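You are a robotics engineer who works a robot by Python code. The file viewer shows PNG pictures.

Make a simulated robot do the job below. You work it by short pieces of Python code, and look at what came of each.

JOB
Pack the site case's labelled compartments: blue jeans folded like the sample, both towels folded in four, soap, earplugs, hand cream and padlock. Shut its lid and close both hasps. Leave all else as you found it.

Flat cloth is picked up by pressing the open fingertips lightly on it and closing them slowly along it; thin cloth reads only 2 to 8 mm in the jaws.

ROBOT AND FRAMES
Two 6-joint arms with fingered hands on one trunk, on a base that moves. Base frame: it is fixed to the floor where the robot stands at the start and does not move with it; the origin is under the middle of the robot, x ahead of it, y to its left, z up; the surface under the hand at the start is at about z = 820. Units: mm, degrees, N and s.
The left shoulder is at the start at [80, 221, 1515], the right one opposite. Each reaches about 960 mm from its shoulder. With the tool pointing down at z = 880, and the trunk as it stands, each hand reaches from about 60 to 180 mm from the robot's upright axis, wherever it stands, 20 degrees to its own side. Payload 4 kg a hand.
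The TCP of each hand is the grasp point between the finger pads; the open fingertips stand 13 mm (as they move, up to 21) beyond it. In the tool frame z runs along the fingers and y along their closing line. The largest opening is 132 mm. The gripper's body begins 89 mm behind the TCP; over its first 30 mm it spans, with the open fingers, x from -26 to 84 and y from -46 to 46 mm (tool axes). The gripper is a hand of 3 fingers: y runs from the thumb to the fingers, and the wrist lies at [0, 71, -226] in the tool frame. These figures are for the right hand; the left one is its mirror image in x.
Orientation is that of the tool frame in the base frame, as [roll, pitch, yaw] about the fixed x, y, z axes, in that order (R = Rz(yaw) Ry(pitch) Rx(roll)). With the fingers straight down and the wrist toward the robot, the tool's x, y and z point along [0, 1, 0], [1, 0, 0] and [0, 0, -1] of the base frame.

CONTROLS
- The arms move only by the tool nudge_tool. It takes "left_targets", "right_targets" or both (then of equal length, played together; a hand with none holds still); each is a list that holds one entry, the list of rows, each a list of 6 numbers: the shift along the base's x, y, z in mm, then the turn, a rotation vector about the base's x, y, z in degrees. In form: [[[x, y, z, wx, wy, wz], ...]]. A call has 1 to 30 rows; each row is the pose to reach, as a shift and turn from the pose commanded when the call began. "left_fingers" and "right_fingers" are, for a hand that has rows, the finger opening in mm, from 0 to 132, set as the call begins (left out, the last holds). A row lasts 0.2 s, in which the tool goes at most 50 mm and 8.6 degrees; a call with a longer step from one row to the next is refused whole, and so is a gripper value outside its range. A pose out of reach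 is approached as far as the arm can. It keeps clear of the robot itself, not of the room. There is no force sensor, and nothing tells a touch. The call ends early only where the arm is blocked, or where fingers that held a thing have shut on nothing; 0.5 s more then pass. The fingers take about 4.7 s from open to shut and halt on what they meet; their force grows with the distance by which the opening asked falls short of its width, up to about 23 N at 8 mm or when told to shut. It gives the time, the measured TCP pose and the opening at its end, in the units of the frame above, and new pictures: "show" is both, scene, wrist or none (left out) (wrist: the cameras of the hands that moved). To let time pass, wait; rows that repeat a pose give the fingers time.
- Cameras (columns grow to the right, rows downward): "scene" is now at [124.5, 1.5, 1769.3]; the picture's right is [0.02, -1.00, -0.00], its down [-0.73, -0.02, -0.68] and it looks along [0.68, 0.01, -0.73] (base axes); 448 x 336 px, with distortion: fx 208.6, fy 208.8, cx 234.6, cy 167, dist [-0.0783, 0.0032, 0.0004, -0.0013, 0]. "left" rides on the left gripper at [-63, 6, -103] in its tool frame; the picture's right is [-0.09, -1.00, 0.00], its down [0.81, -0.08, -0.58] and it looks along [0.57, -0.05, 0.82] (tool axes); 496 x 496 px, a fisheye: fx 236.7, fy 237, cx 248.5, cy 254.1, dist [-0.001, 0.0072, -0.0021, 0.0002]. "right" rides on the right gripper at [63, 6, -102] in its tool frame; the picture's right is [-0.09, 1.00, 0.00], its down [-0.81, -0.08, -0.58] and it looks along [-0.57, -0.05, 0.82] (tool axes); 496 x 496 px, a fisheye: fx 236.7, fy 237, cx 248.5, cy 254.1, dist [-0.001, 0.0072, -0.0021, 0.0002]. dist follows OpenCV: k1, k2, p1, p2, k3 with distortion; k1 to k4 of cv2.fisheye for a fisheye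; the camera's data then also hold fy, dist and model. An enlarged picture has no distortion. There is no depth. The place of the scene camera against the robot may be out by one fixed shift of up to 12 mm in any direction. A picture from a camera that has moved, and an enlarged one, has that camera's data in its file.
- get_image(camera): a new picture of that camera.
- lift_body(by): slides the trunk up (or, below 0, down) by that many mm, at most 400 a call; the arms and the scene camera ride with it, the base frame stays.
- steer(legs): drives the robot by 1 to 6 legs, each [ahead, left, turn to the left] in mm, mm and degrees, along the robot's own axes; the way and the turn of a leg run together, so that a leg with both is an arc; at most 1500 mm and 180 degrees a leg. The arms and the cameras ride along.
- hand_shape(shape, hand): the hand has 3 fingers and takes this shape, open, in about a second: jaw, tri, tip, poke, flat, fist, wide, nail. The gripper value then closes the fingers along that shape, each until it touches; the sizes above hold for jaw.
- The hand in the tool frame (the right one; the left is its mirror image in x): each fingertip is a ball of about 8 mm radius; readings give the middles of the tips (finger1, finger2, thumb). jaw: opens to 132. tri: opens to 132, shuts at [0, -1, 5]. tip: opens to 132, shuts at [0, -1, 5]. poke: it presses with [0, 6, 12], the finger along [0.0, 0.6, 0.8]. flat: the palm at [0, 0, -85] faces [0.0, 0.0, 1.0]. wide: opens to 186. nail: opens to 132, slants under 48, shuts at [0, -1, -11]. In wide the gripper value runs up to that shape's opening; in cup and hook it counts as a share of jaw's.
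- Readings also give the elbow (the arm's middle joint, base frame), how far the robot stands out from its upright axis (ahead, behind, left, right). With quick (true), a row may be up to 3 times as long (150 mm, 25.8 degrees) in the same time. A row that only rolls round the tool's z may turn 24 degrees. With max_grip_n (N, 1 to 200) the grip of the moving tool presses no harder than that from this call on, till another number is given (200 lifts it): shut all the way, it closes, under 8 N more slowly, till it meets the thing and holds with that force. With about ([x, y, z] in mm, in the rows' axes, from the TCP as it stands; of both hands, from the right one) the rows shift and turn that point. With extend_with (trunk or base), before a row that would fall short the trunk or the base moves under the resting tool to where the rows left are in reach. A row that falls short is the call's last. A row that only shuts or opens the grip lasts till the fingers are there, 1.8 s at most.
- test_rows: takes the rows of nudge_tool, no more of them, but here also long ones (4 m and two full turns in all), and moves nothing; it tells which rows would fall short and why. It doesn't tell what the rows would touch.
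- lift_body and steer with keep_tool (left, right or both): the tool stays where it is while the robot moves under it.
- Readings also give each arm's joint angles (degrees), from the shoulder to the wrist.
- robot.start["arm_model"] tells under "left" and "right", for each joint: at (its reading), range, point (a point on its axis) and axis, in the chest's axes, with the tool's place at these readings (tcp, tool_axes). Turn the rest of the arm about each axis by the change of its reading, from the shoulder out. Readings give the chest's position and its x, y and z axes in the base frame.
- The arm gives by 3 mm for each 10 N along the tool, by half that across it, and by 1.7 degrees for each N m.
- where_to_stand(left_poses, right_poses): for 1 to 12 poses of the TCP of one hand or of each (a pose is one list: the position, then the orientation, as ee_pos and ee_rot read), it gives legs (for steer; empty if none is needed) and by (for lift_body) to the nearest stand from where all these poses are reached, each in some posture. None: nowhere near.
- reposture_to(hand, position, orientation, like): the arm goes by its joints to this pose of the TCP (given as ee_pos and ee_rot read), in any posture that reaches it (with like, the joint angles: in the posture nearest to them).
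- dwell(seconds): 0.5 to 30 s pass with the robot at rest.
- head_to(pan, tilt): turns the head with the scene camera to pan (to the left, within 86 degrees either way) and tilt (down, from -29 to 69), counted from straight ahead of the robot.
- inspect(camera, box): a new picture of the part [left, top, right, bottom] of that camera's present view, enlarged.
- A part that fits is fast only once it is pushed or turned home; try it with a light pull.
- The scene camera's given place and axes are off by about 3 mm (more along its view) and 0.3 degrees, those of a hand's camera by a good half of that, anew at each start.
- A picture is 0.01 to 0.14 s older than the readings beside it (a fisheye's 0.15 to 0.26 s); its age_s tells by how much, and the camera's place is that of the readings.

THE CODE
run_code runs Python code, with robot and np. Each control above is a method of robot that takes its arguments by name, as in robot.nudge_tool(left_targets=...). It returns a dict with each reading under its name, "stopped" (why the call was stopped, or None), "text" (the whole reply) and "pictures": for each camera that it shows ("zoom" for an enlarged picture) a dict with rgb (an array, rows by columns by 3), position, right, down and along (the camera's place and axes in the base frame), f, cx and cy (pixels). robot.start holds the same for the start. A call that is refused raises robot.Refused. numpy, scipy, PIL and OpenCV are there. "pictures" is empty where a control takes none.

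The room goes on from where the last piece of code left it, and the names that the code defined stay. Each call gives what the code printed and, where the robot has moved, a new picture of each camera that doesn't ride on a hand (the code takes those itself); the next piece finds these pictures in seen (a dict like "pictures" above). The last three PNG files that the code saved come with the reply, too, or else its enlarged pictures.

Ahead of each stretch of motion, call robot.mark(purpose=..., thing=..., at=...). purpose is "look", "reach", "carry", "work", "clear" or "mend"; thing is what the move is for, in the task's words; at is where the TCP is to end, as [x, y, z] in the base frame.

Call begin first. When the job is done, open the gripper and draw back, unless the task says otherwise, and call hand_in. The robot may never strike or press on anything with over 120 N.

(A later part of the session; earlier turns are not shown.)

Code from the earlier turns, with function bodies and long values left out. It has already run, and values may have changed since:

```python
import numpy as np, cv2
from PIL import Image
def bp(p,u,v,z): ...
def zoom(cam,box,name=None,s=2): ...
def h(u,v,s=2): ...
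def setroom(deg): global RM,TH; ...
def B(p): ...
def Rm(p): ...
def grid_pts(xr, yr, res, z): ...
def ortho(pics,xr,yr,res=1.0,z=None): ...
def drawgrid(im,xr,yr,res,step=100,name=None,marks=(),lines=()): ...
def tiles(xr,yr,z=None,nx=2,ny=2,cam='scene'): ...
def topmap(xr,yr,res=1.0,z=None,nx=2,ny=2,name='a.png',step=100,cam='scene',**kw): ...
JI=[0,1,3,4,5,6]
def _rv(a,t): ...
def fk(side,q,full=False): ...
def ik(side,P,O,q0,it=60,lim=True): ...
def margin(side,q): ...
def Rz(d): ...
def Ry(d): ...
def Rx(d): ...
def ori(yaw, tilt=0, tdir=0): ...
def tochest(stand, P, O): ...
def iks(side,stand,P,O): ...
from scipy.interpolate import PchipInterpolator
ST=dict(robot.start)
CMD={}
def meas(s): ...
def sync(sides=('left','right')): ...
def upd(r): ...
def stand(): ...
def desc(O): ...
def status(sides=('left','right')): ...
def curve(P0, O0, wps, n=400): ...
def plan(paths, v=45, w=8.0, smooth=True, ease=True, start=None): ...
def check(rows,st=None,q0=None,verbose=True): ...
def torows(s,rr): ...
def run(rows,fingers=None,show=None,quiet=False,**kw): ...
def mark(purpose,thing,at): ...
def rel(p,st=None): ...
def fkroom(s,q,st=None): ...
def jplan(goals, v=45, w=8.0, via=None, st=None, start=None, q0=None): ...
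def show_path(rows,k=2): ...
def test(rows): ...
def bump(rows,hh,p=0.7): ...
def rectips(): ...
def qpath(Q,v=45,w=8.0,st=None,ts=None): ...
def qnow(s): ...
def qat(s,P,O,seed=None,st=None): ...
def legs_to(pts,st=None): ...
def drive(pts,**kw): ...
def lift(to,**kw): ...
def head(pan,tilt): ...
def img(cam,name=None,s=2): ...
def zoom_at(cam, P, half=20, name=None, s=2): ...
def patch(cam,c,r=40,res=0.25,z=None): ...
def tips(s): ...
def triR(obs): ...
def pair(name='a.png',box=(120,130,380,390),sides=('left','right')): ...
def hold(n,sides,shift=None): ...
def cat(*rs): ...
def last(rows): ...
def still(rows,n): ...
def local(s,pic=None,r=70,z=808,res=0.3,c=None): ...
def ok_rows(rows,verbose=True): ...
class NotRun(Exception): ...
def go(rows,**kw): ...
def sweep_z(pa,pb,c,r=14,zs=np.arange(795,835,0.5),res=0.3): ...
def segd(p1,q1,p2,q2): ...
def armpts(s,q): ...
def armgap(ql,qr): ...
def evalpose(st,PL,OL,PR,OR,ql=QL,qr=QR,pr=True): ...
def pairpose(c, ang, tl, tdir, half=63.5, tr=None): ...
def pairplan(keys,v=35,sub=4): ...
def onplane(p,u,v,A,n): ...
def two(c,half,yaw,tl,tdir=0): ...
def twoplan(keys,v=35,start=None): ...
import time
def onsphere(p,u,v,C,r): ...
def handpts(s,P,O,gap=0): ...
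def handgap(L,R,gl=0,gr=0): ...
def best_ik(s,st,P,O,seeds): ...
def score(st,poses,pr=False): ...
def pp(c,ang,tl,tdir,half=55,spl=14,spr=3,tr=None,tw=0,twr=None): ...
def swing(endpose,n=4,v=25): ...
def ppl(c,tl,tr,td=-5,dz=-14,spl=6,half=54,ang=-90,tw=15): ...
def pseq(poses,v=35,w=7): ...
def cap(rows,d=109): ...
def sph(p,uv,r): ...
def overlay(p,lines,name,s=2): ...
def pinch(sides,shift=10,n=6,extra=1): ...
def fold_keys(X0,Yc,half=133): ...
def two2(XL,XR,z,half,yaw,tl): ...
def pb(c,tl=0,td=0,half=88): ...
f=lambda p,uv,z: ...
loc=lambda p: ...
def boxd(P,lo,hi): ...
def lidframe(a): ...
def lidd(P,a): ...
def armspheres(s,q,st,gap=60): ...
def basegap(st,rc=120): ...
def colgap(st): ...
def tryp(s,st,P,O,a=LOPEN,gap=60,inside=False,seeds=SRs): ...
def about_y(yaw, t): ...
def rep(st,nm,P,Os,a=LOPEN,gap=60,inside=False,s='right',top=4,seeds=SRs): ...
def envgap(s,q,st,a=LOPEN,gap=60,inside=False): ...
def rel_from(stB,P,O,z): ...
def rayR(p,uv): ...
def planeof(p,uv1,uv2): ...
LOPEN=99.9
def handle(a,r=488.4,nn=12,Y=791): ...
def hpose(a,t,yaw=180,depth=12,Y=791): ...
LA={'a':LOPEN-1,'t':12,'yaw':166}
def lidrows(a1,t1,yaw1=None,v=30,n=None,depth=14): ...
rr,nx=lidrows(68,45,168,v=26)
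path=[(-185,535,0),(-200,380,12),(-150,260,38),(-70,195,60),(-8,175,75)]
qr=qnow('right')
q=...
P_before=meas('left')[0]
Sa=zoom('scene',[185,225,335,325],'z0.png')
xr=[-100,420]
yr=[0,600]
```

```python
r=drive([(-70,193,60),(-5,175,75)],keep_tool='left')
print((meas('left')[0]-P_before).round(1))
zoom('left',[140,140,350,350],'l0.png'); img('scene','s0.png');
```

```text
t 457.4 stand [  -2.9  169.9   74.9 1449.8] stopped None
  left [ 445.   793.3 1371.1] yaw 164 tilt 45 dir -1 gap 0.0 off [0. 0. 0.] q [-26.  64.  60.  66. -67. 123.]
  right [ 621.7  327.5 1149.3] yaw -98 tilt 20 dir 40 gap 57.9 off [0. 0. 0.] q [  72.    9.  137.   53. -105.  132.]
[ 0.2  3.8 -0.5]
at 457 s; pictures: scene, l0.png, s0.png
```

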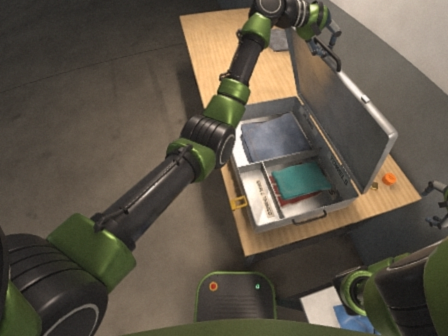

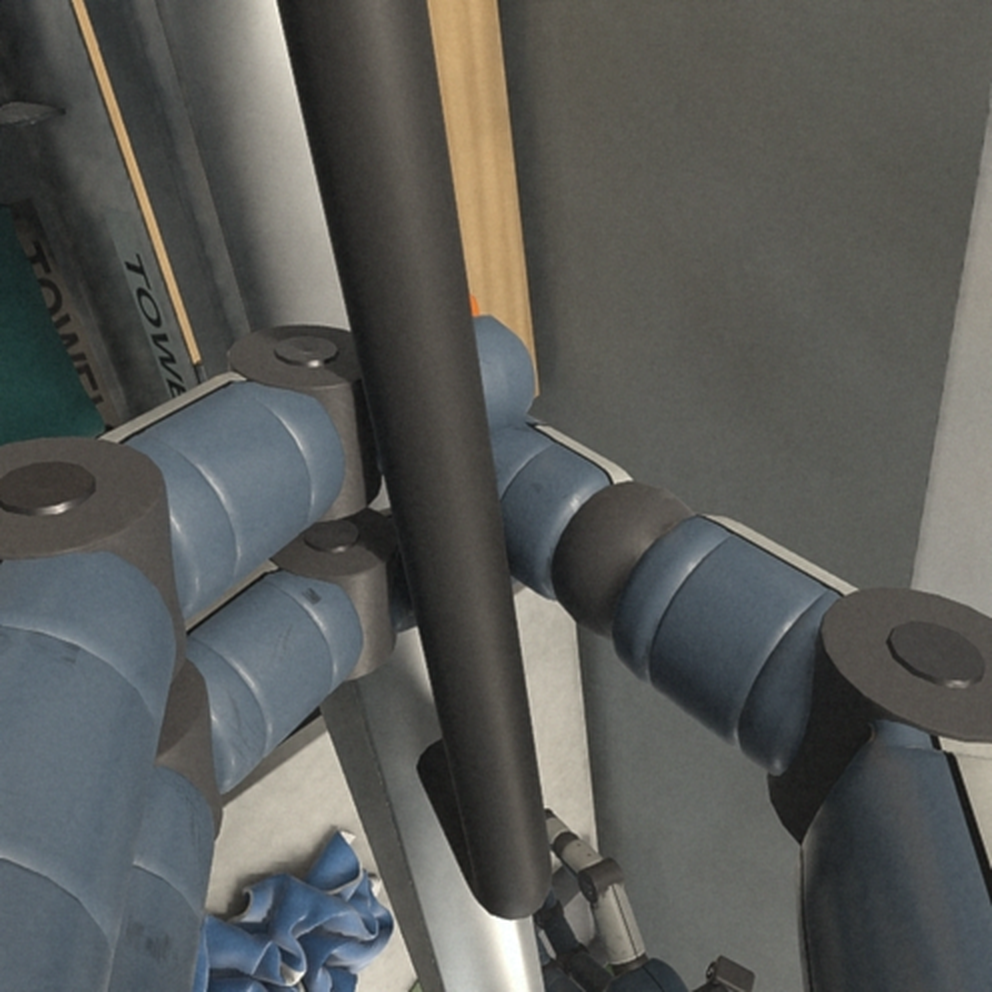

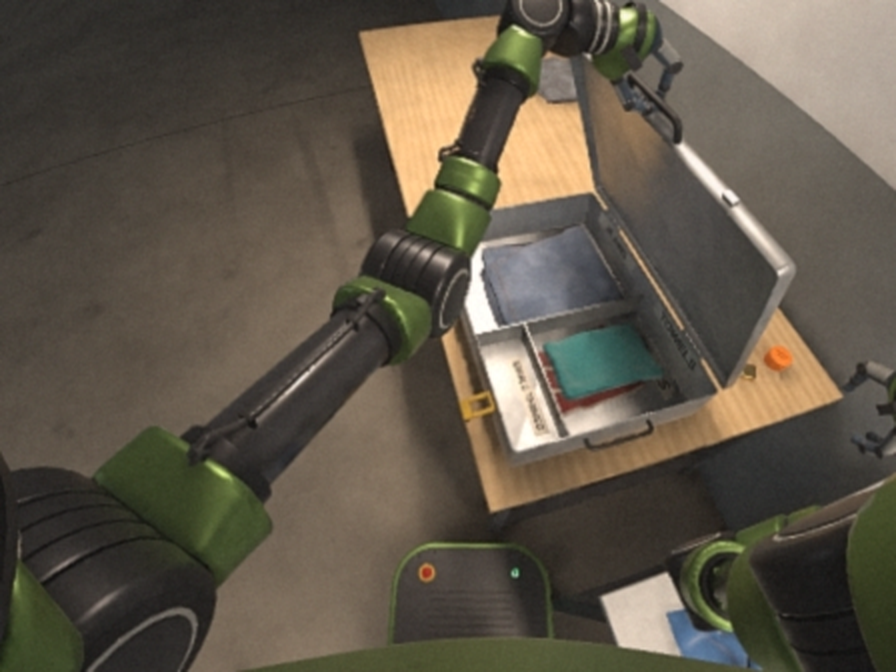

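```python
mark('reach','padlock',[760,470,960])
lift(1330,keep_tool='left')
rr,nx=lidrows(52,56,176,v=22,n=8)
Pr=np.array([765,480,965.]); Or=about_y(-125,-8)
rws=plan({'right':[(Pr,Or)]},v=30)['right']; print(len(rws))
def fit(rr,n): 
    if len(rr)>=n: return rr
    return rr+[rr[-1]]*(n-len(rr))
n=max(len(rr),len(rws)); rows={'left':fit(rr,n),'right':fit(rws,n)}
def gaps(s,rr,a,gap=60,inside=False,q=None):
    q=np.array(ST[s+'_joint angles'] if q is None else q,float); out=[]; aa=np.broadcast_to(a,(len(rr),))
    for (P,O),a_ in zip(rr,aa):
        q,e=ik(s,*tochest(stand(),P,O),q); d=envgap(s,q,stand(),a_,gap,inside); k=min(d,key=d.get); out.append('%s%d'%(k[0],d[k]))
    return ' '.join(out)
print(gaps('right',rows['right'],np.linspace(68,52,n)))
r=go(rows); LA.update(nx)
R1_=img('right','r0.png'); S1=zoom('scene',[330,120,420,205],'z0.png')
```

```text
t 459.8 stand [  -2.9  169.9   74.9 1330.3] stopped None
  left [ 446.   793.6 1371.6] yaw 164 tilt 45 dir -1 gap 0.0 off [0. 0. 0.] q [-26.  78.  53.  63. -69. 129.]
  right [ 621.3  327.4 1030.1] yaw -99 tilt 20 dir 40 gap 57.9 off [0. 0. 0.] q [  72.    9.  137.   53. -105.  132.]
8
w33 w43 w55 w69 w84 l85 l87 l96
  left 8 rows; margin 34 at 7 [-16.  54.  86.  72. -67. 138.] err 0.0 at 2 elbow z 1140 dq 6 end [-16.  54.  86.  72. -67. 138.]
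  right 8 rows; margin 12 at 0 [  67.   11.  131.   47. -103.  135.] err 0.0 at 0 elbow z 971 dq 9 end [ 52.  35.  85.  26. -88. 157.]
t 462.8 stand [  -2.9  169.9   74.9 1330.4] stopped None
  left [ 325.4  792.7 1307.2] yaw 172 tilt 56 dir 0 gap 0.0 off [-1.   1.7 -0.2] q [-16.  53.  88.  71. -68. 140.]
  right [764.4 479.6 964.8] yaw -125 tilt 8 dir 146 gap 57.9 off [-0.6 -0.4 -0.2] q [ 53.  35.  87.  26. -89. 157.]
at 463 s; pictures: scene, r0.png, z0.png
```

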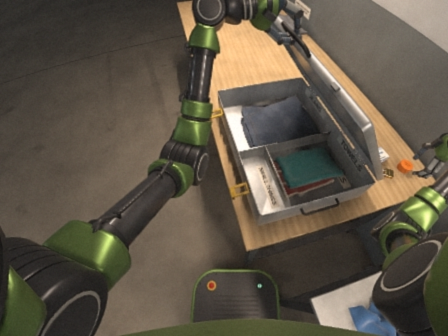

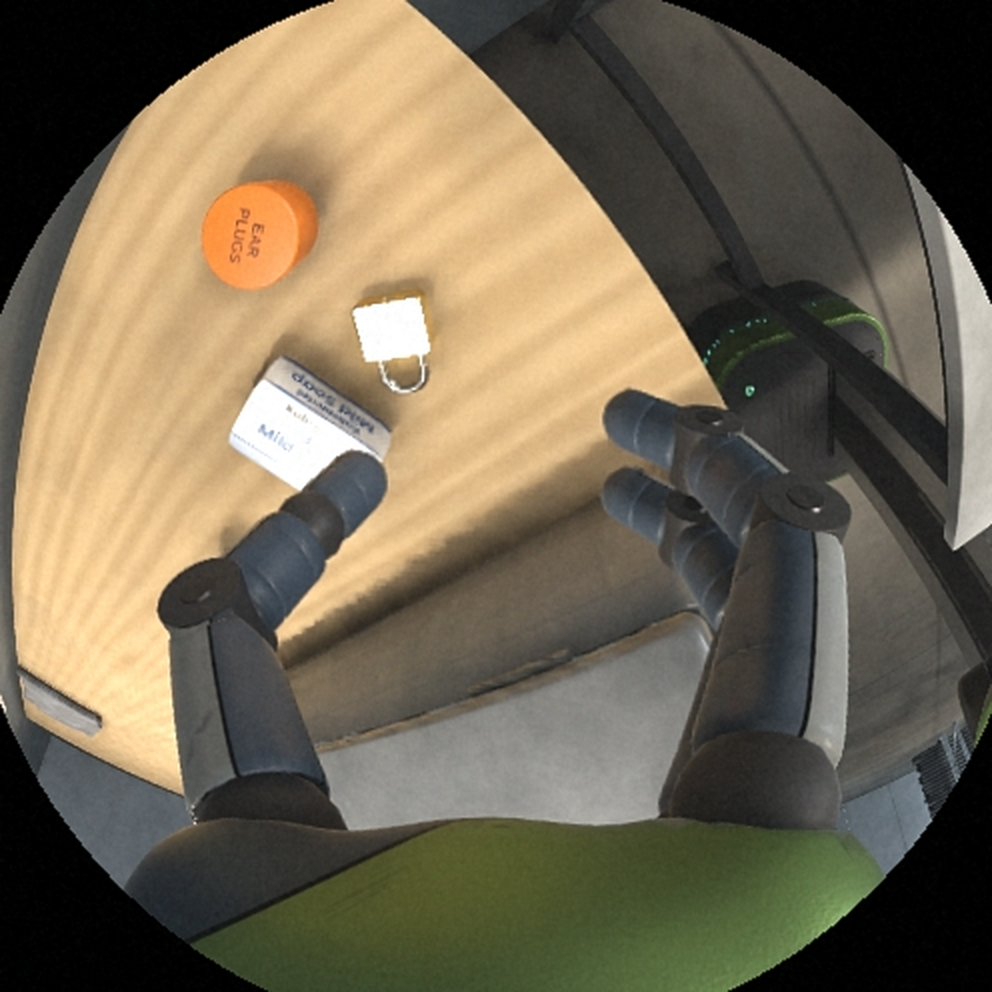

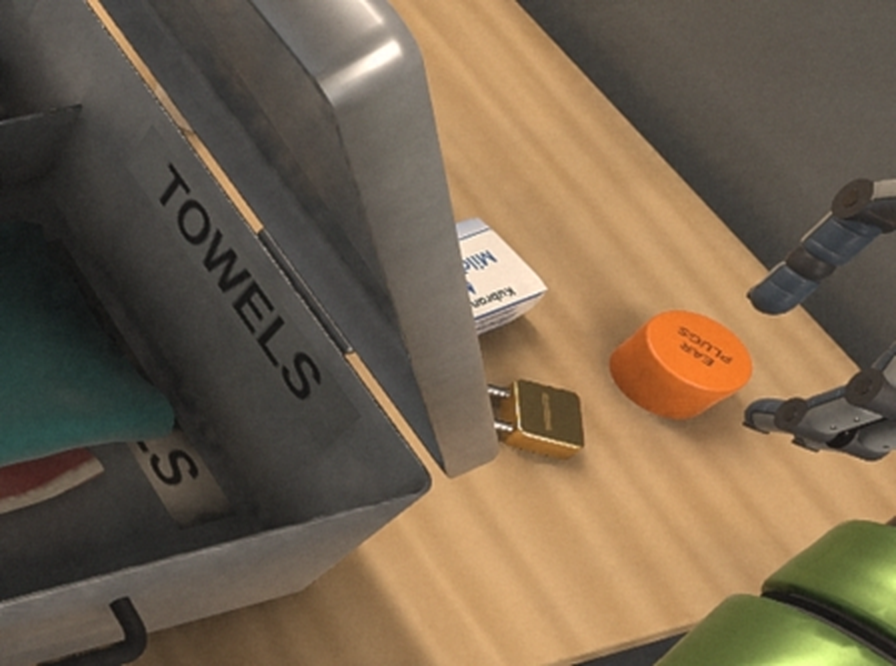

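```python
ZR=zoom('right',[85,75,235,255],'r1.png')
```

```text
at 463 s; pictures: r1.png
```

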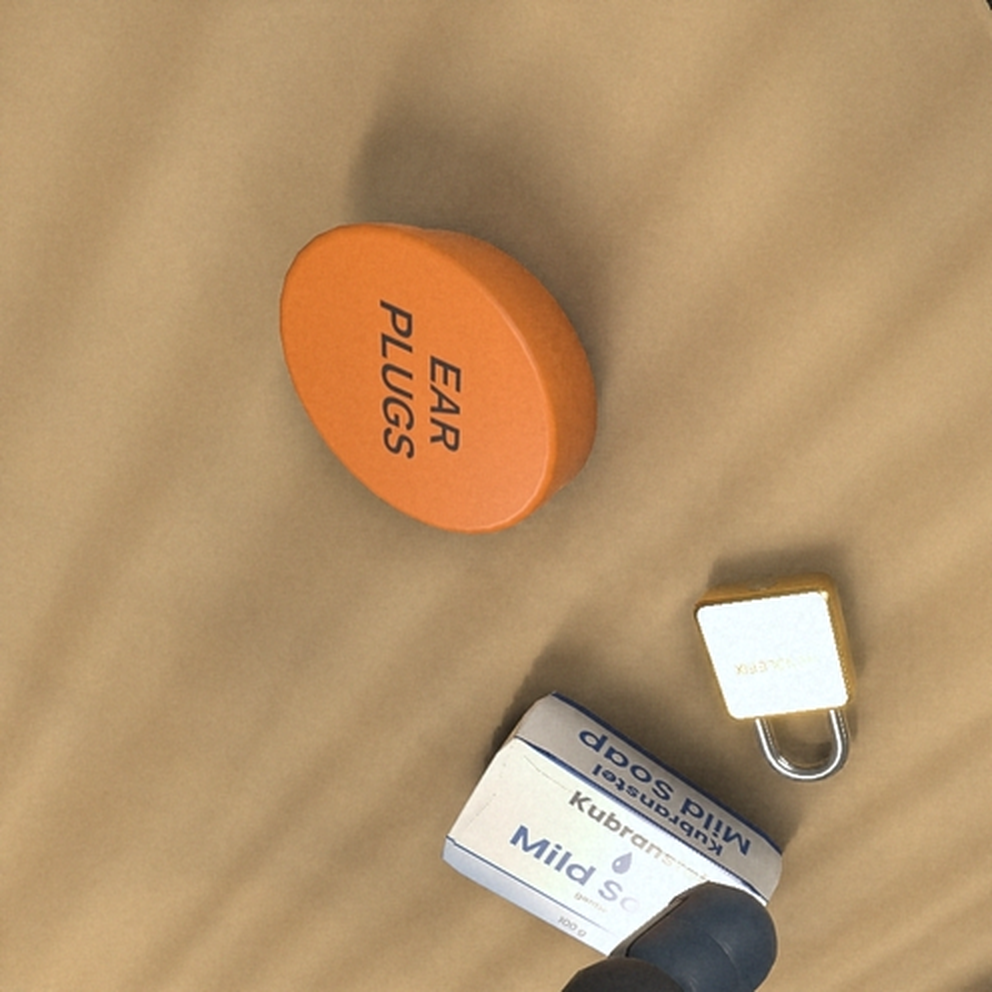

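```python
for nm,a,b in [('tub top',(700,349),(420,380)),('lock c',(579,394),(697,604)),('lock c2',(583,446),(830,590)),('lock c3',(516,380),(735,718)),('soap c',(547,289),(513,738)),('soap c2',(477,219),(442,858))]:
    P,e=triR([(S1,*h(*a)),(ZR,*h(*b))]); print(nm,P.round(1),np.round(e,1))
f1=lambda p,uv,z: Rm(bp(p,*h(*uv),z)).round(1)
print('soap foot',f1(ZR,(553,693),801),f1(ZR,(782,858),801))
xr=[700,930];yr=[470,700]
ims=[np.array(drawgrid(ortho([ZR],xr,yr,0.35,z),xr,yr,0.35,20)) for z in (818,832)]
Image.fromarray(np.hstack(ims)).save('a.png')
```

```text
tub top [878.7 531.7 842. ] [2.2 2.2]
lock c [812.5 531.3 823.1] [3. 3.]
lock c2 [792.  501.7 822.6] [2.9 2.9]
lock c3 [785.1 549.3 822.1] [3.1 3.1]
soap c [823.9 591.  841.3] [2.8 2.8]
soap c2 [817.4 645.6 840.6] [2.1 2.1]
soap foot [824.3 600.8 801. ] [735.9 593.2 801. ]
at 463 s; pictures: a.png
```

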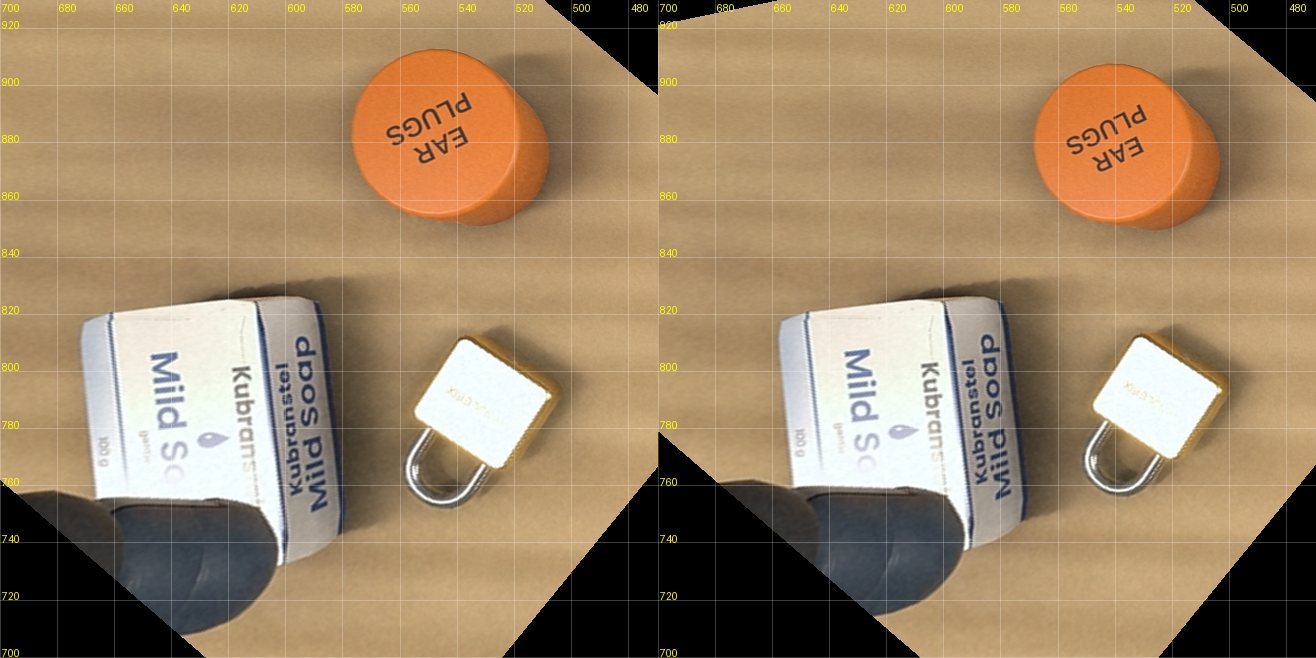

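```python
Pg=np.array([788.5,531.5,815.5]); Og=about_y(-125,-4)
rows=plan({'right':[(Pg+[0,0,45],Og),(Pg,Og)]},v=[35,16])
print(gaps('right',rows['right'],52))
mark('reach','padlock',Pg)
r=go(rows,fingers={'right':53})
zoom('right',[140,130,360,350],'r1.png'); Image.fromarray(local('right',r=50,z=816,res=0.2)).save('a.png'); print(tips('right').round(1))
```

```text
l93 l80 l71 l66 l64 l62 l61
  right 7 rows; margin 17 at 0 [ 50.  36.  79.  24. -82. 155.] err 0.0 at 0 elbow z 1049 dq 8 end [ 47.  37.  57.  23. -61. 149.]
t 464.7 stand [  -2.9  169.9   74.9 1330.4] stopped None
  right [787.5 531.  814.9] yaw -125 tilt 4 dir 146 gap 52.8 off [-1.  -0.5 -0.6] q [ 48.  35.  61.  23. -62. 149.]
[[777.7 496.8 808.9]
 [757.7 510.5 811.1]
 [807.  560.7 810.2]]
at 465 s; pictures: scene, r1.png, a.png
```

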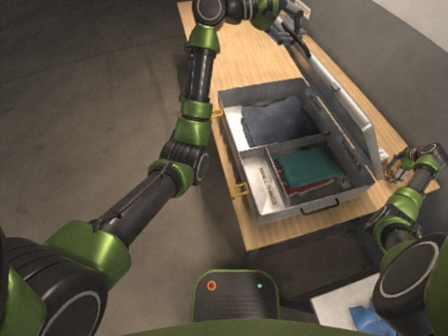

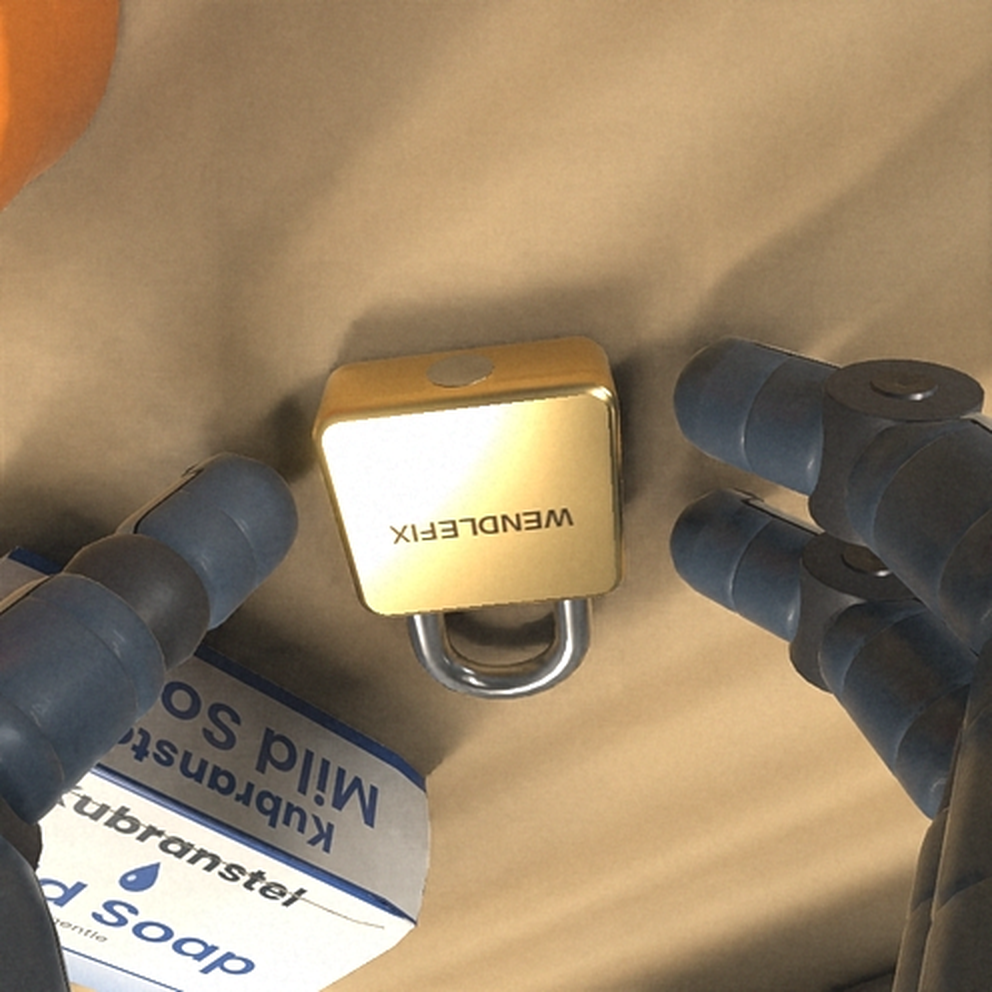

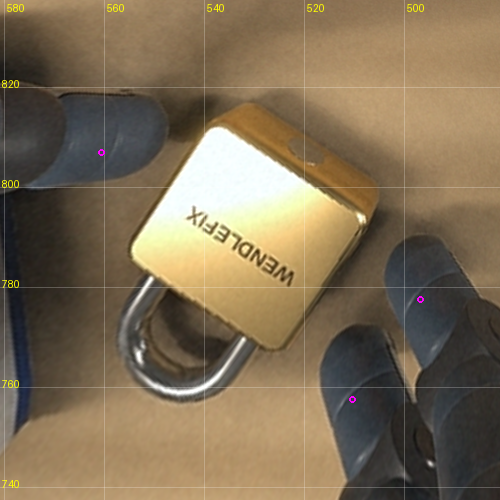

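```python
r=run(still(hold(2,['right'],{'right':[2,1,0.3]}),1),fingers={'right':0})
def oft(yaw,t=0,f=0):  # t: lean about the closing line; f: tips lean toward the thumb's side
    return Rz(yaw)@Ry(f)@Rz(-yaw)@about_y(yaw,t)
print(oft(-90,0,15)[:,2].round(2))
def pathinfo(rr,a,q0=None,gap=50,st=None):
    st=st or stand(); q=np.array(ST['right_joint angles'] if q0 is None else q0,float); D={}; m=999; emax=0; aa=np.broadcast_to(a,(len(rr),)); wq=None
    for (P,O),a_ in zip(rr,aa):
        q,e=ik('right',*tochest(st,P,O),q); emax=max(emax,e); mm=min(margin('right',q),q[1]+25)
        if mm<m: m=mm; wq=q[JI].round()
        for k,v in envgap('right',q,st,a_,gap,True).items(): D[k]=min(D.get(k,999),v)
    return round(m),wq,round(emax),{k:round(v) for k,v in D.items() if v<100},q
place=(np.array([232,635,818.]),oft(-78,-4))
for a in (52,62):
  for z1,Y1,f_ in [(870,370,10),(900,380,15),(950,400,20)]:
    W=[(np.array([775,510,865.]),oft(-125,-4)),(np.array([640,385,z1]),oft(-130,-4,f_)),(np.array([450,Y1,z1]),oft(-112,-4,f_)),(np.array([290,430,955.]),oft(-88,-4,22)),(np.array([235,560,955.]),oft(-78,-4,15)),(np.array([232,635,885.]),oft(-78,-4,3))]
    rr=plan({'right':W},v=40)['right']; print(a,z1,len(rr),pathinfo(rr,a)[:4])
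```

```text
t 465.9 stand [  -2.9  169.9   74.9 1330.4] stopped None
  right [789.6 531.5 815.2] yaw -125 tilt 4 dir 146 gap 36.3 off [-0.9 -1.  -0.6] q [ 48.  36.  60.  23. -62. 149.]
[-0.   0.3 -1. ]
52 870 22 (-13, array([ 32., -38., 147.,  43., -74., 140.]), 72, {'lid': 44, 'white': 31, 'case': -5})
52 900 22 (-14, array([ 32., -39., 147.,  43., -73., 140.]), 72, {'lid': 40, 'white': 30, 'case': -7})
52 950 22 (-13, array([ 31., -38., 147.,  43., -73., 141.]), 73, {'lid': 33, 'white': 28, 'case': -6})
62 870 22 (-13, array([ 32., -38., 147.,  43., -74., 140.]), 72, {'lid': 44, 'white': 31, 'case': -5})
62 900 22 (-14, array([ 32., -39., 147.,  43., -73., 140.]), 72, {'lid': 40, 'white': 30, 'case': -7})
62 950 22 (-13, array([ 31., -38., 147.,  43., -73., 141.]), 73, {'lid': 34, 'white': 28, 'case': -6})
at 466 s; pictures: scene
```

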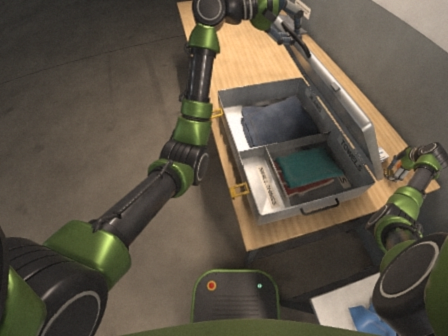

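```python
WALLS=[([155,475,801],[160,1108,920]),([600,475,801],[605,1108,920]),([155,473,801],[605,478,920]),([281,475,801],[285,772,871]),([155,770,801],[605,774,871]),([310,440,860],[460,475,885]),([95,560,880],[158,615,915])]
OBS={'tub':([852,513,801],[908,569,832]),'soap':([732,593,801],[826,660,833]),'cream':([705,782,801],[765,842,860]),'towels':([290,550,801],[570,760,850])}
def clear(s,q,st,a,gap,item=0,skip=()):
    S,R,hp,hr=armspheres(s,q,st,gap); A=np.vstack([S,hp]); RA=np.r_[R,hr]
    P,O=fkroom(s,q,st)
    if item: A=np.vstack([A,P+O[:,2]*5]); RA=np.r_[RA,item]
    ds=[lidd(A,a)-RA,boxd(A,[246,-2000,780],[1020,198,820])-RA,boxd(A,[320,-200,780],[680,150,885])-RA,boxd(A,[94,400,760],[1005,2700,801])-RA,1018-A[:,0]-RA]
    ds+=[boxd(A,*w)-RA for w in WALLS]+[boxd(A,*w)-RA for k,w in OBS.items() if k not in skip]
    return np.min(ds),P,O
def optpath(q0,q1,a,gap=50,item=30,want=28,nv=3,init=None,iters=900,skip=(),tiltmax=35,s='right',seed=0):
    st=stand(); rng=np.random.default_rng(seed); q0=np.array(q0,float); q1=np.array(q1,float); ts=np.linspace(0,1,nv+2); tt=np.linspace(0,1,22)[1:-1]
    V=np.array([q0+(q1-q0)*t for t in ts[1:-1]]) if init is None else np.array(init,float)
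    af=(lambda t:a) if np.isscalar(a) else (lambda t:np.interp(t,np.linspace(0,1,len(a)),a))
    c0=clear(s,q0,st,af(0),gap,item,skip)[0]; c1=clear(s,q1,st,af(1),gap,item,skip)[0]
    def cost(V,info=False):
        F=PchipInterpolator(ts,np.vstack([q0,V,q1])); Q=F(tt); c=0; cm=999; mm=999; Ps=[fkroom(s,q0,st)[0]]
        for t,q in zip(tt,Q):
            d,P,O=clear(s,q,st,af(t),gap,item,skip); w=min(want,c0+300*t,c1+300*(1-t)); m=min(margin(s,q),q[1]+20); tl=np.degrees(np.arccos(-O[2,2]))
            c+=3*max(0,w-d)**2+6*max(0,6-m)**2+max(0,tl-tiltmax)**2; cm=min(cm,d); mm=min(mm,m); Ps.append(P)
        Ps=np.array(Ps+[fkroom(s,q1,st)[0]]); Qa=np.vstack([q0,Q,q1])
        c+=np.linalg.norm(np.diff(Ps,axis=0),axis=1).sum()*0.3+(np.diff(Qa,axis=0)**2).sum()*0.08+(np.diff(Ps,2,axis=0)**2).sum()*0.02
        return (c,cm,mm) if info else c
    best=cost(V); sg=10
    for i in range(iters):
        N=V.copy(); k=rng.integers(nv); dq=np.zeros(7); dq[JI]=rng.normal(0,sg,6)*(rng.random(6)<0.5)
        if rng.random()<0.25: N+=dq
        else: N[k]+=dq
        c=cost(N)
        if c<best: best,V=c,N
        sg=10*(1-i/iters)+1
    print('cost %.0f clearance %.0f margin %.0f'%cost(V,True),'ends %.0f %.0f'%(c0,c1))
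    return np.vstack([q0,V,q1])
t0=time.time()
qa=qat('right',CMD['right'][0]+[0,0,45],CMD['right'][1]); qb=qat('right',np.array([232,632,900.]),oft(-78,-4,0),seed=[-15,0,0,110,15,-75,165]); print(qa.round(),qb.round())
Qp=optpath(qa,qb,52,gap=40,item=32); print(Qp[:,JI].round(),time.time()-t0)
for q in Qp: print(fkroom('right',q)[0].round(), np.degrees(np.arccos(-fkroom('right',q)[1][2,2])).round())
```

```text
[ 47.  37.   0.  64.  22. -67. 152.] [-10.   6.   0. 119.  14. -87. 169.]
code189:18: RuntimeWarning: invalid value encountered in arccos
  d,P,O=clear(s,q,st,af(t),gap,item,skip); w=min(want,c0+300*t,c1+300*(1-t)); m=min(margin(s,q),q[1]+20); tl=np.degrees(np.arccos(-O[2,2]))
cost 14087 clearance -36 margin 6 ends 23 23
[[ 47.  37.  64.  22. -67. 152.]
 [ 60.  46.  71.  42. -95. 161.]
 [-18.  21. 101.  -1. -56. 162.]
 [-18.  18. 131.   8. -91. 160.]
 [-10.   6. 119.  14. -87. 169.]] 10.407933712005615
[790. 532. 861.] 4.0
[ 782.  458. 1013.] 26.0
[225. 831. 972.] 29.0
[ 208.  693. 1074.] 22.0
[232. 632. 900.] 4.0
at 466 s; pictures: none, as the robot has not moved
```

```python
def optpath(q0,q1,a,gap=50,item=30,want=28,nv=3,init=None,iters=700,skip=(),tiltmax=35,s='right',seed=0,ns=34):
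    st=stand(); rng=np.random.default_rng(seed); q0=np.array(q0,float); q1=np.array(q1,float)
    if init is not None: nv=len(init)
    ts=np.linspace(0,1,nv+2); tt=np.linspace(0,1,ns)[1:-1]
    V=np.array([q0+(q1-q0)*t for t in ts[1:-1]]) if init is None else np.array([np.insert(np.array(v,float),2,0) if len(v)==6 else v for v in init],float)
    af=(lambda t:a) if np.isscalar(a) else (lambda t:np.interp(t,np.linspace(0,1,len(a)),a))
    c0,Pa,_=clear(s,q0,st,af(0),gap,item,skip); c1,Pb,_=clear(s,q1,st,af(1),gap,item,skip)
    def cost(V,info=False):
        F=PchipInterpolator(ts,np.vstack([q0,V,q1])); Q=F(tt); c=0; cm=999; mm=999; Ps=[Pa]
        for t,q in zip(tt,Q):
            d,P,O=clear(s,q,st,af(t),gap,item,skip); w=min(want,c0+0.25*np.linalg.norm(P-Pa),c1+0.25*np.linalg.norm(P-Pb)); m=min(margin(s,q),q[1]+20); tl=np.degrees(np.arccos(np.clip(-O[2,2],-1,1)))
            c+=3*max(0,w-d)**2+6*max(0,5-m)**2+max(0,tl-tiltmax)**2; cm=min(cm,d); mm=min(mm,m); Ps.append(P)
        Ps=np.array(Ps+[Pb]); Qa=np.vstack([q0,Q,q1]); dl=np.linalg.norm(np.diff(Ps,axis=0),axis=1)
        c+=dl.sum()*0.3+(np.maximum(dl-45,0)**2).sum()+(np.diff(Qa,axis=0)**2).sum()*0.15+(np.diff(Ps,2,axis=0)**2).sum()*0.05
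        return (c,cm,mm) if info else c
    best=cost(V)
    for i in range(iters):
        sg=5*(1-i/iters)+0.7; N=V.copy(); k=rng.integers(nv); dq=np.zeros(7); dq[JI]=rng.normal(0,sg,6)*(rng.random(6)<0.5)
        if rng.random()<0.2: N+=dq
        else: N[k]+=dq
        c=cost(N)
        if c<best: best,V=c,N
    print('cost %.0f clearance %.0f margin %.0f'%cost(V,True),'ends %.0f %.0f'%(c0,c1))
    Q=np.vstack([q0,V,q1])
    for q in Q: P,O=fkroom(s,q); print('  ',q[JI].round(),P.round(),'tilt %.0f'%np.degrees(np.arccos(np.clip(-O[2,2],-1,1))))
    return Q
qb=qat('right',np.array([232,632,895.]),oft(-76,-4,0),seed=[-15,0,0,110,15,-75,165])
Qp=optpath(qa,qb,[52,60,64,64,64],gap=40,item=32,init=[[52,12,118,20,-105,155],[28,2,128,15,-106,160],[-3,4,127,14,-106,164]])
```

```text
cost 536 clearance 24 margin 3 ends 23 21
   [ 47.  37.  64.  22. -67. 152.] [790. 532. 861.] tilt 4
   [ 52.  15. 110.  17. -95. 159.] [655. 396. 911.] tilt 7
   [  35.   -4.  144.   10. -107.  160.] [469. 390. 962.] tilt 8
   [  -0.    8.  140.   17. -110.  158.] [ 309.  551. 1008.] tilt 5
   [-10.   6. 118.  15. -86. 167.] [232. 632. 895.] tilt 4
at 466 s; pictures: none, as the robot has not moved
```

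```python
def withlid(rr,a1,t1,start=0,n=None,yaw1=None):
    lr,nx=lidrows(a1,t1,yaw1,v=26,n=n)
    L=[CMD['left']]*start+lr; N=max(len(L),len(rr)); return {'left':fit(L,N),'right':fit(rr,N)},nx
def qrows(Q,v=42): return qpath({'right':Q},v=v,w=8)['right']
up=hold(3,['right'],{'right':[0,0,45]})['right']
rows,nx=withlid(up+qrows(Qp),64,48,start=1,n=7)
mark('carry','padlock',[232,632,818])
r=go(rows); LA.update(nx)
R1_=img('right'); 
CASE=[((283,477,871),(283,772,871)),((283,477,803),(283,772,803),(0,255,255)),((158,772,871),(601,772,871)),((158,772,803),(601,772,803),(0,255,255)),
      ((158,477,921),(601,477,921),(0,255,0)),((158,477,921),(158,1107,921),(0,255,0)),((158,477,803),(601,477,803),(0,255,255)),((158,477,803),(158,772,803),(0,255,255))]
overlay(R1_,CASE,'r0.png'); zoom('scene',[225,125,345,235],'z0.png');
```

```text
left 23 rows; margin 32 at 4 [-20.  63.  75.  65. -68. 140.] err 0.0 at 5 elbow z 1140 dq 4 end [-24.  70.  66.  61. -67. 139.]
  right 23 rows; margin 3 at 12 [  35.   -4.  144.   10. -107.  160.] err 0.0 at 3 elbow z 954 dq 9 end [-10.   6. 118.  15. -86. 167.]
t 471.9 stand [  -2.9  169.9   74.9 1330.4] stopped None
  left [ 412.1  792.7 1357.8] yaw 174 tilt 48 dir -0 gap 0.0 off [-1.   1.7 -0.1] q [-24.  69.  69.  60. -68. 141.]
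  right [231.6 631.6 894.6] yaw -76 tilt 4 dir -163 gap 36.3 off [-0.4 -0.4 -0.4] q [-10.   5. 120.  15. -87. 166.]
at 472 s; pictures: scene, r0.png, z0.png
```

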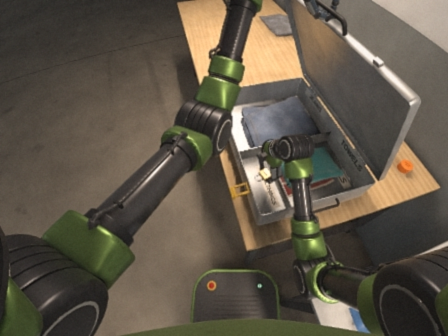

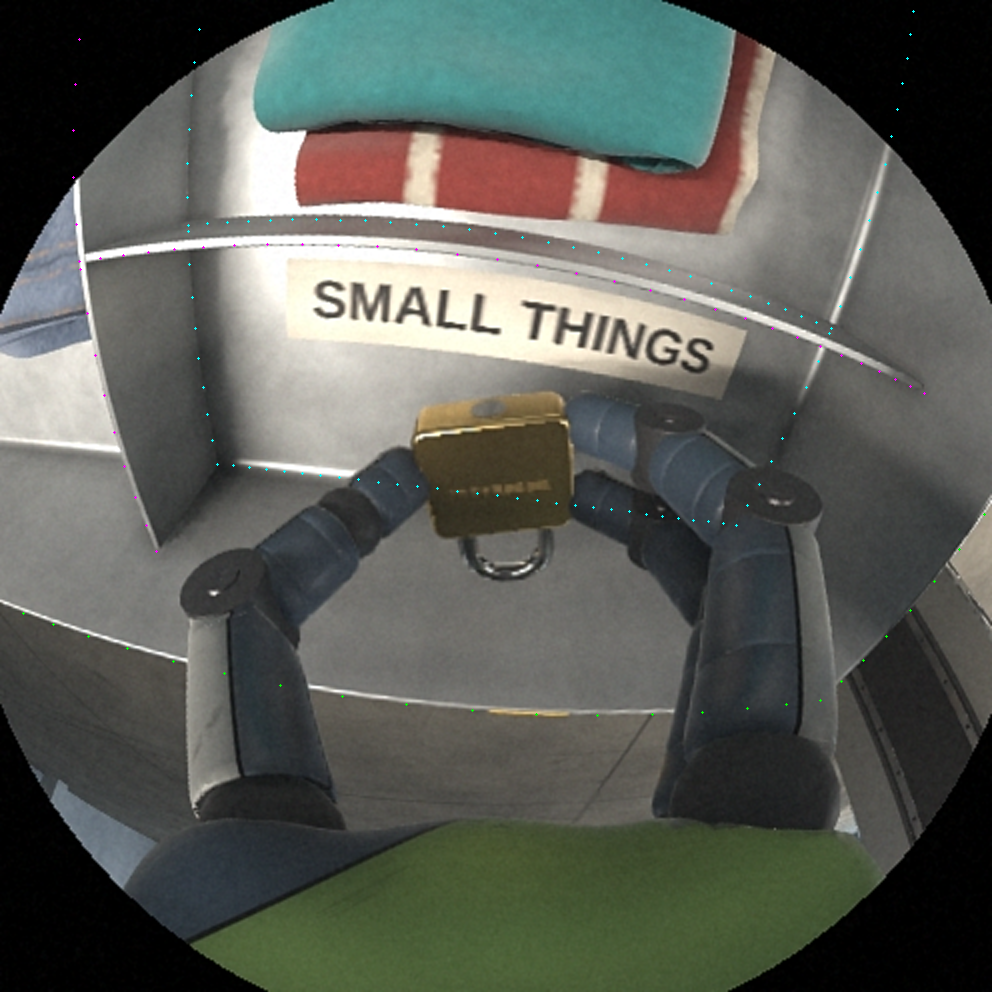

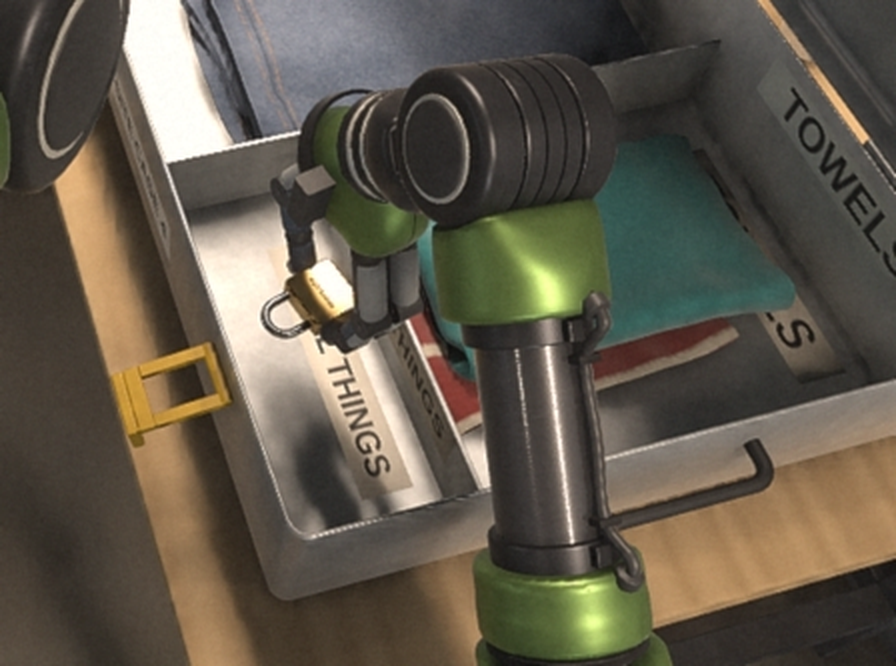

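```python
Pp=np.array([231,633,817.8]); Op=oft(-76,-4,0)
print(envgap('right',qat('right',Pp,Op),stand(),64,50,True))
r=go(plan({'right':[(Pp+[0,0,20],Op),(Pp,Op)]},v=[30,10]))
mark('clear','padlock',[232,632,895])
r=run(hold(1,['right']),fingers={'right':50})
R1_=img('right','r0.png')
# next: earplugs
for yaw,t,f_ in [(-135,0,15),(-135,-3,12),(-130,0,20),(-125,0,15),(-140,0,12)]:
    P=np.array([880,541,822.]); b=tryp('right',stand(),P,oft(yaw,t,f_),64,70); b2=tryp('right',stand(),np.array([193,714,824.]),oft(-77,t,f_),64,66,True)
    print(yaw,t,f_,b and (b[0][JI].round(),round(b[2]['lid'])),b2 and (b2[0][JI].round(),round(b2[2]['case'])))
```

```text
{'lid': np.float64(197.40760886003457), 'wall': np.float64(690.5545884721098), 'white': np.float64(73.03078137465437), 'table': np.float64(143.16748338354574), 'case': np.float64(9.823662816475746)}
  right 4 rows; margin 7 at 0 [-10.   3. 114.  15. -80. 165.] err 0.0 at 0 elbow z 957 dq 7 end [-10.   2. 109.  16. -74. 163.]
t 473.1 stand [  -2.9  169.9   74.9 1330.4] stopped None
  right [230.1 632.4 818.8] yaw -76 tilt 4 dir -163 gap 36.3 off [-0.9 -0.6  1. ] q [-10.   1. 111.  16. -74. 163.]
t 474.5 stand [  -2.9  169.9   74.9 1330.4] stopped None
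  right [230.  632.4 818.5] yaw -76 tilt 4 dir -161 gap 50.2 off [-1.  -0.6  0.7] q [-10.   1. 111.  15. -74. 163.]
-135 0 15 (array([ 50.,  42.,  45.,  28., -37., 146.]), 68) (array([-16.,   4., 103.,  12., -53., 166.]), -9)
-135 -3 12 (array([ 50.,  46.,  38.,  30., -39., 145.]), 73) (array([-15.,   6., 101.,  15., -58., 166.]), -10)
-130 0 20 (array([ 51.,  40.,  47.,  40., -37., 132.]), 80) (array([-16.,   1., 104.,  15., -47., 164.]), -6)
-125 0 15 (array([ 52.,  45.,  39.,  40., -41., 128.]), 81) (array([-16.,   4., 103.,  12., -53., 166.]), -9)
-140 0 12 (array([ 49.,  44.,  42.,  18., -37., 157.]), 60) (array([-17.,   6., 102.,  11., -57., 167.]), -10)
at 475 s; pictures: scene, r0.png
```

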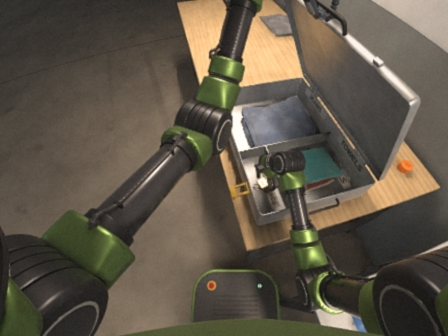

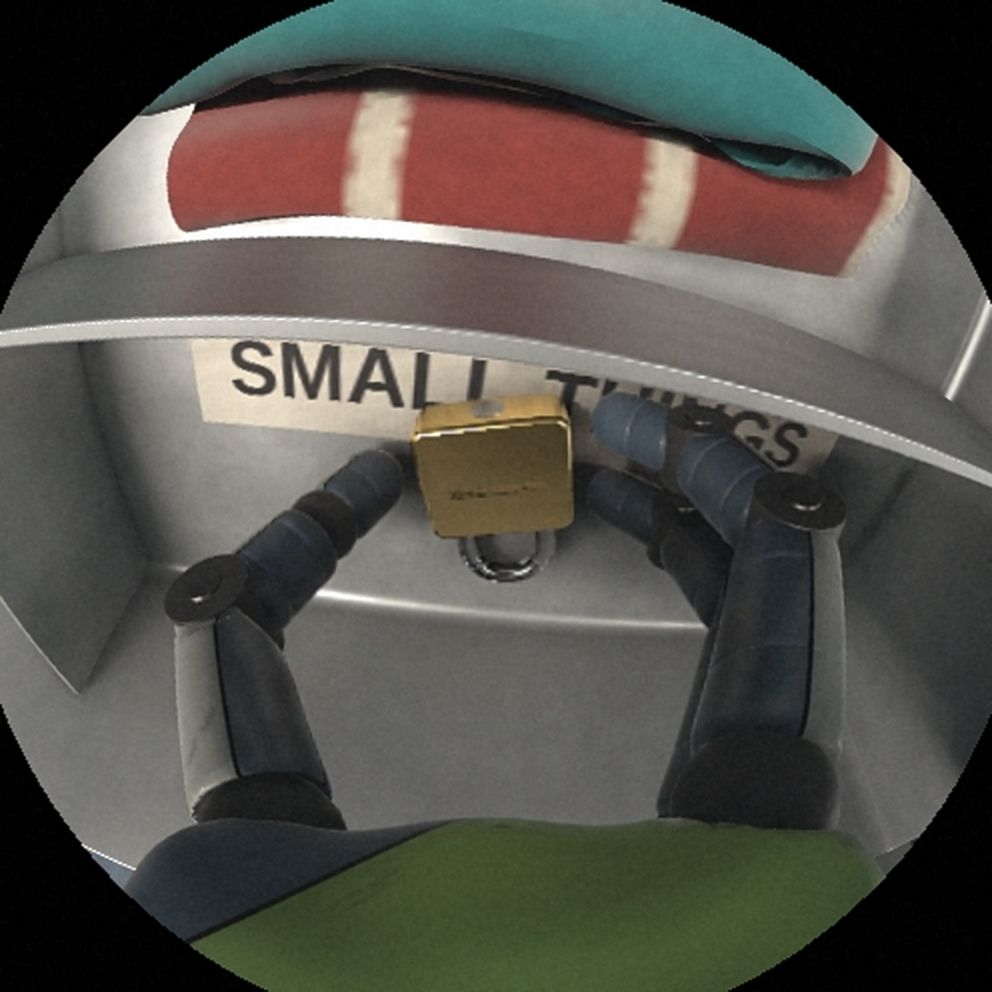

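```python
st=stand()
def pl(nm,P,O,gap,a=64):
    b=tryp('right',st,np.array(P,float),O,a,gap,True); print(nm,P,b and (b[0][JI].round(),{k:round(v) for k,v in b[2].items() if v<80}))
for yaw in (-77,-72):
  for f_ in (8,15):
    pl('tub y%d f%d'%(yaw,f_),(192,572,826),oft(yaw,-3,f_),65)
for t,f_ in [(0,0),(8,0),(8,8),(0,10)]:
    pl('soap grasp t%d f%d'%(t,f_),(778,625,824),oft(-85,t,f_),72,50); pl('   place',(222,700,827),oft(-78,t,f_),68)
for yaw,t,f_ in [(-90,15,20),(-75,25,10),(-80,20,20),(-75,25,20)]:
    pl('cream grasp %d t%d f%d'%(yaw,t,f_),(735,812,843),oft(yaw,t,f_),72,15); pl('   place',(250,580,846),oft(-72,t,f_),66)
```

```text
tub y-77 f8 (192, 572, 826) (array([-16., -13., 123.,  13., -64., 168.]), {'white': 46, 'case': 9})
tub y-77 f15 (192, 572, 826) (array([-15., -17., 124.,  16., -54., 164.]), {'white': 50, 'case': 9})
tub y-72 f8 (192, 572, 826) (array([-14., -12., 122.,  18., -65., 161.]), {'white': 47, 'case': 4})
tub y-72 f15 (192, 572, 826) (array([-13., -17., 124.,  23., -57., 157.]), {'white': 51, 'case': 5})
soap grasp t0 f0 (778, 625, 824) (array([ 41.,  61.,  12.,  41., -59., 101.]), {'lid': 49})
   place (222, 700, 827) (array([-14.,  11.,  99.,   9., -71., 167.]), {'case': -5})
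soap grasp t8 f0 (778, 625, 824) (array([ 40.,  46.,  42.,  34., -64., 108.]), {'lid': 19})
   place (222, 700, 827) (array([-18.,  10., 100.,  -0., -69., 168.]), {'case': -4})
soap grasp t8 f8 (778, 625, 824) (array([ 43.,  42.,  46.,  43., -63., 104.]), {'lid': 31})
   place (222, 700, 827) (array([-18.,   5., 104.,   1., -61., 168.]), {'case': 1})
soap grasp t0 f10 (778, 625, 824) (array([ 44.,  51.,  30.,  50., -65., 100.]), {'lid': 49})
   place (222, 700, 827) (array([-13.,   5., 104.,  12., -61., 165.]), {'case': 2})
cream grasp -90 t15 f20 (735, 812, 843) None
   place (250, 580, 846) (array([-13., -21., 127.,   8., -45., 155.]), {'white': 56, 'case': -7})
cream grasp -75 t25 f10 (735, 812, 843) None
   place (250, 580, 846) (array([-23., -17., 125., -14., -55., 165.]), {'white': 41, 'case': -5})
cream grasp -80 t20 f20 (735, 812, 843) None
   place (250, 580, 846) (array([-18., -22., 127.,  -2., -42., 161.]), {'white': 51, 'case': -5})
cream grasp -75 t25 f20 (735, 812, 843) None
   place (250, 580, 846) (array([-22., -22., 126., -14., -41., 169.]), {'white': 46, 'case': -4})
at 475 s; pictures: none, as the robot has not moved
```

```python
Pg=np.array([880,541,823.]); Og=oft(-135,-3,10)
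Ph_=CMD['right'][0]+[0,0,75]
qa=qat('right',Ph_,CMD['right'][1]); qb=qat('right',Pg+[-12,-12,62],Og,seed=[50,42,0,45,28,-37,146])
Qb=optpath(qa,qb,64,gap=70,item=0,init=Qp[1:-1][::-1],iters=500)
up=hold(3,['right'],{'right':[0,0,75]})['right']
rr=up+qrows(Qb)
mark('reach','earplugs',Pg)
if ok_rows({'right':rr}):
    run({'right':rr[:3]},quiet=True) if False else None
    r=run({'right':rr[:4]},quiet=True); r=run({'right':rr[4:]},fingers={'right':71})
    Image.fromarray(local('right',r=60,z=831,res=0.2,c=Pg)).save('a.png'); R1_=img('right','r0.png')
```

```text
cost 499 clearance 27 margin 4 ends 22 35
   [-10.   6. 117.  15. -86. 167.] [231. 633. 893.] tilt 4
   [  -1.    4.  136.   15. -103.  156.] [310. 561. 973.] tilt 6
   [  35.   -4.  144.   10. -107.  158.] [471. 390. 962.] tilt 8
   [ 53.  16. 106.  13. -89. 162.] [679. 397. 897.] tilt 5
   [ 51.  42.  57.  22. -54. 154.] [868. 529. 885.] tilt 10
  right 23 rows; margin 3 at 11 [  35.   -4.  144.   10. -107.  158.] err 0.0 at 22 elbow z 954 dq 10 end [ 51.  42.  57.  22. -54. 154.]
t 480.8 stand [  -2.9  169.9   74.9 1330.4] stopped None
  right [867.1 528.5 884.1] yaw -135 tilt 10 dir 60 gap 71.3 off [-0.9 -0.5 -0.9] q [ 51.  41.  60.  22. -55. 155.]
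at 481 s; pictures: scene, a.png, r0.png
```

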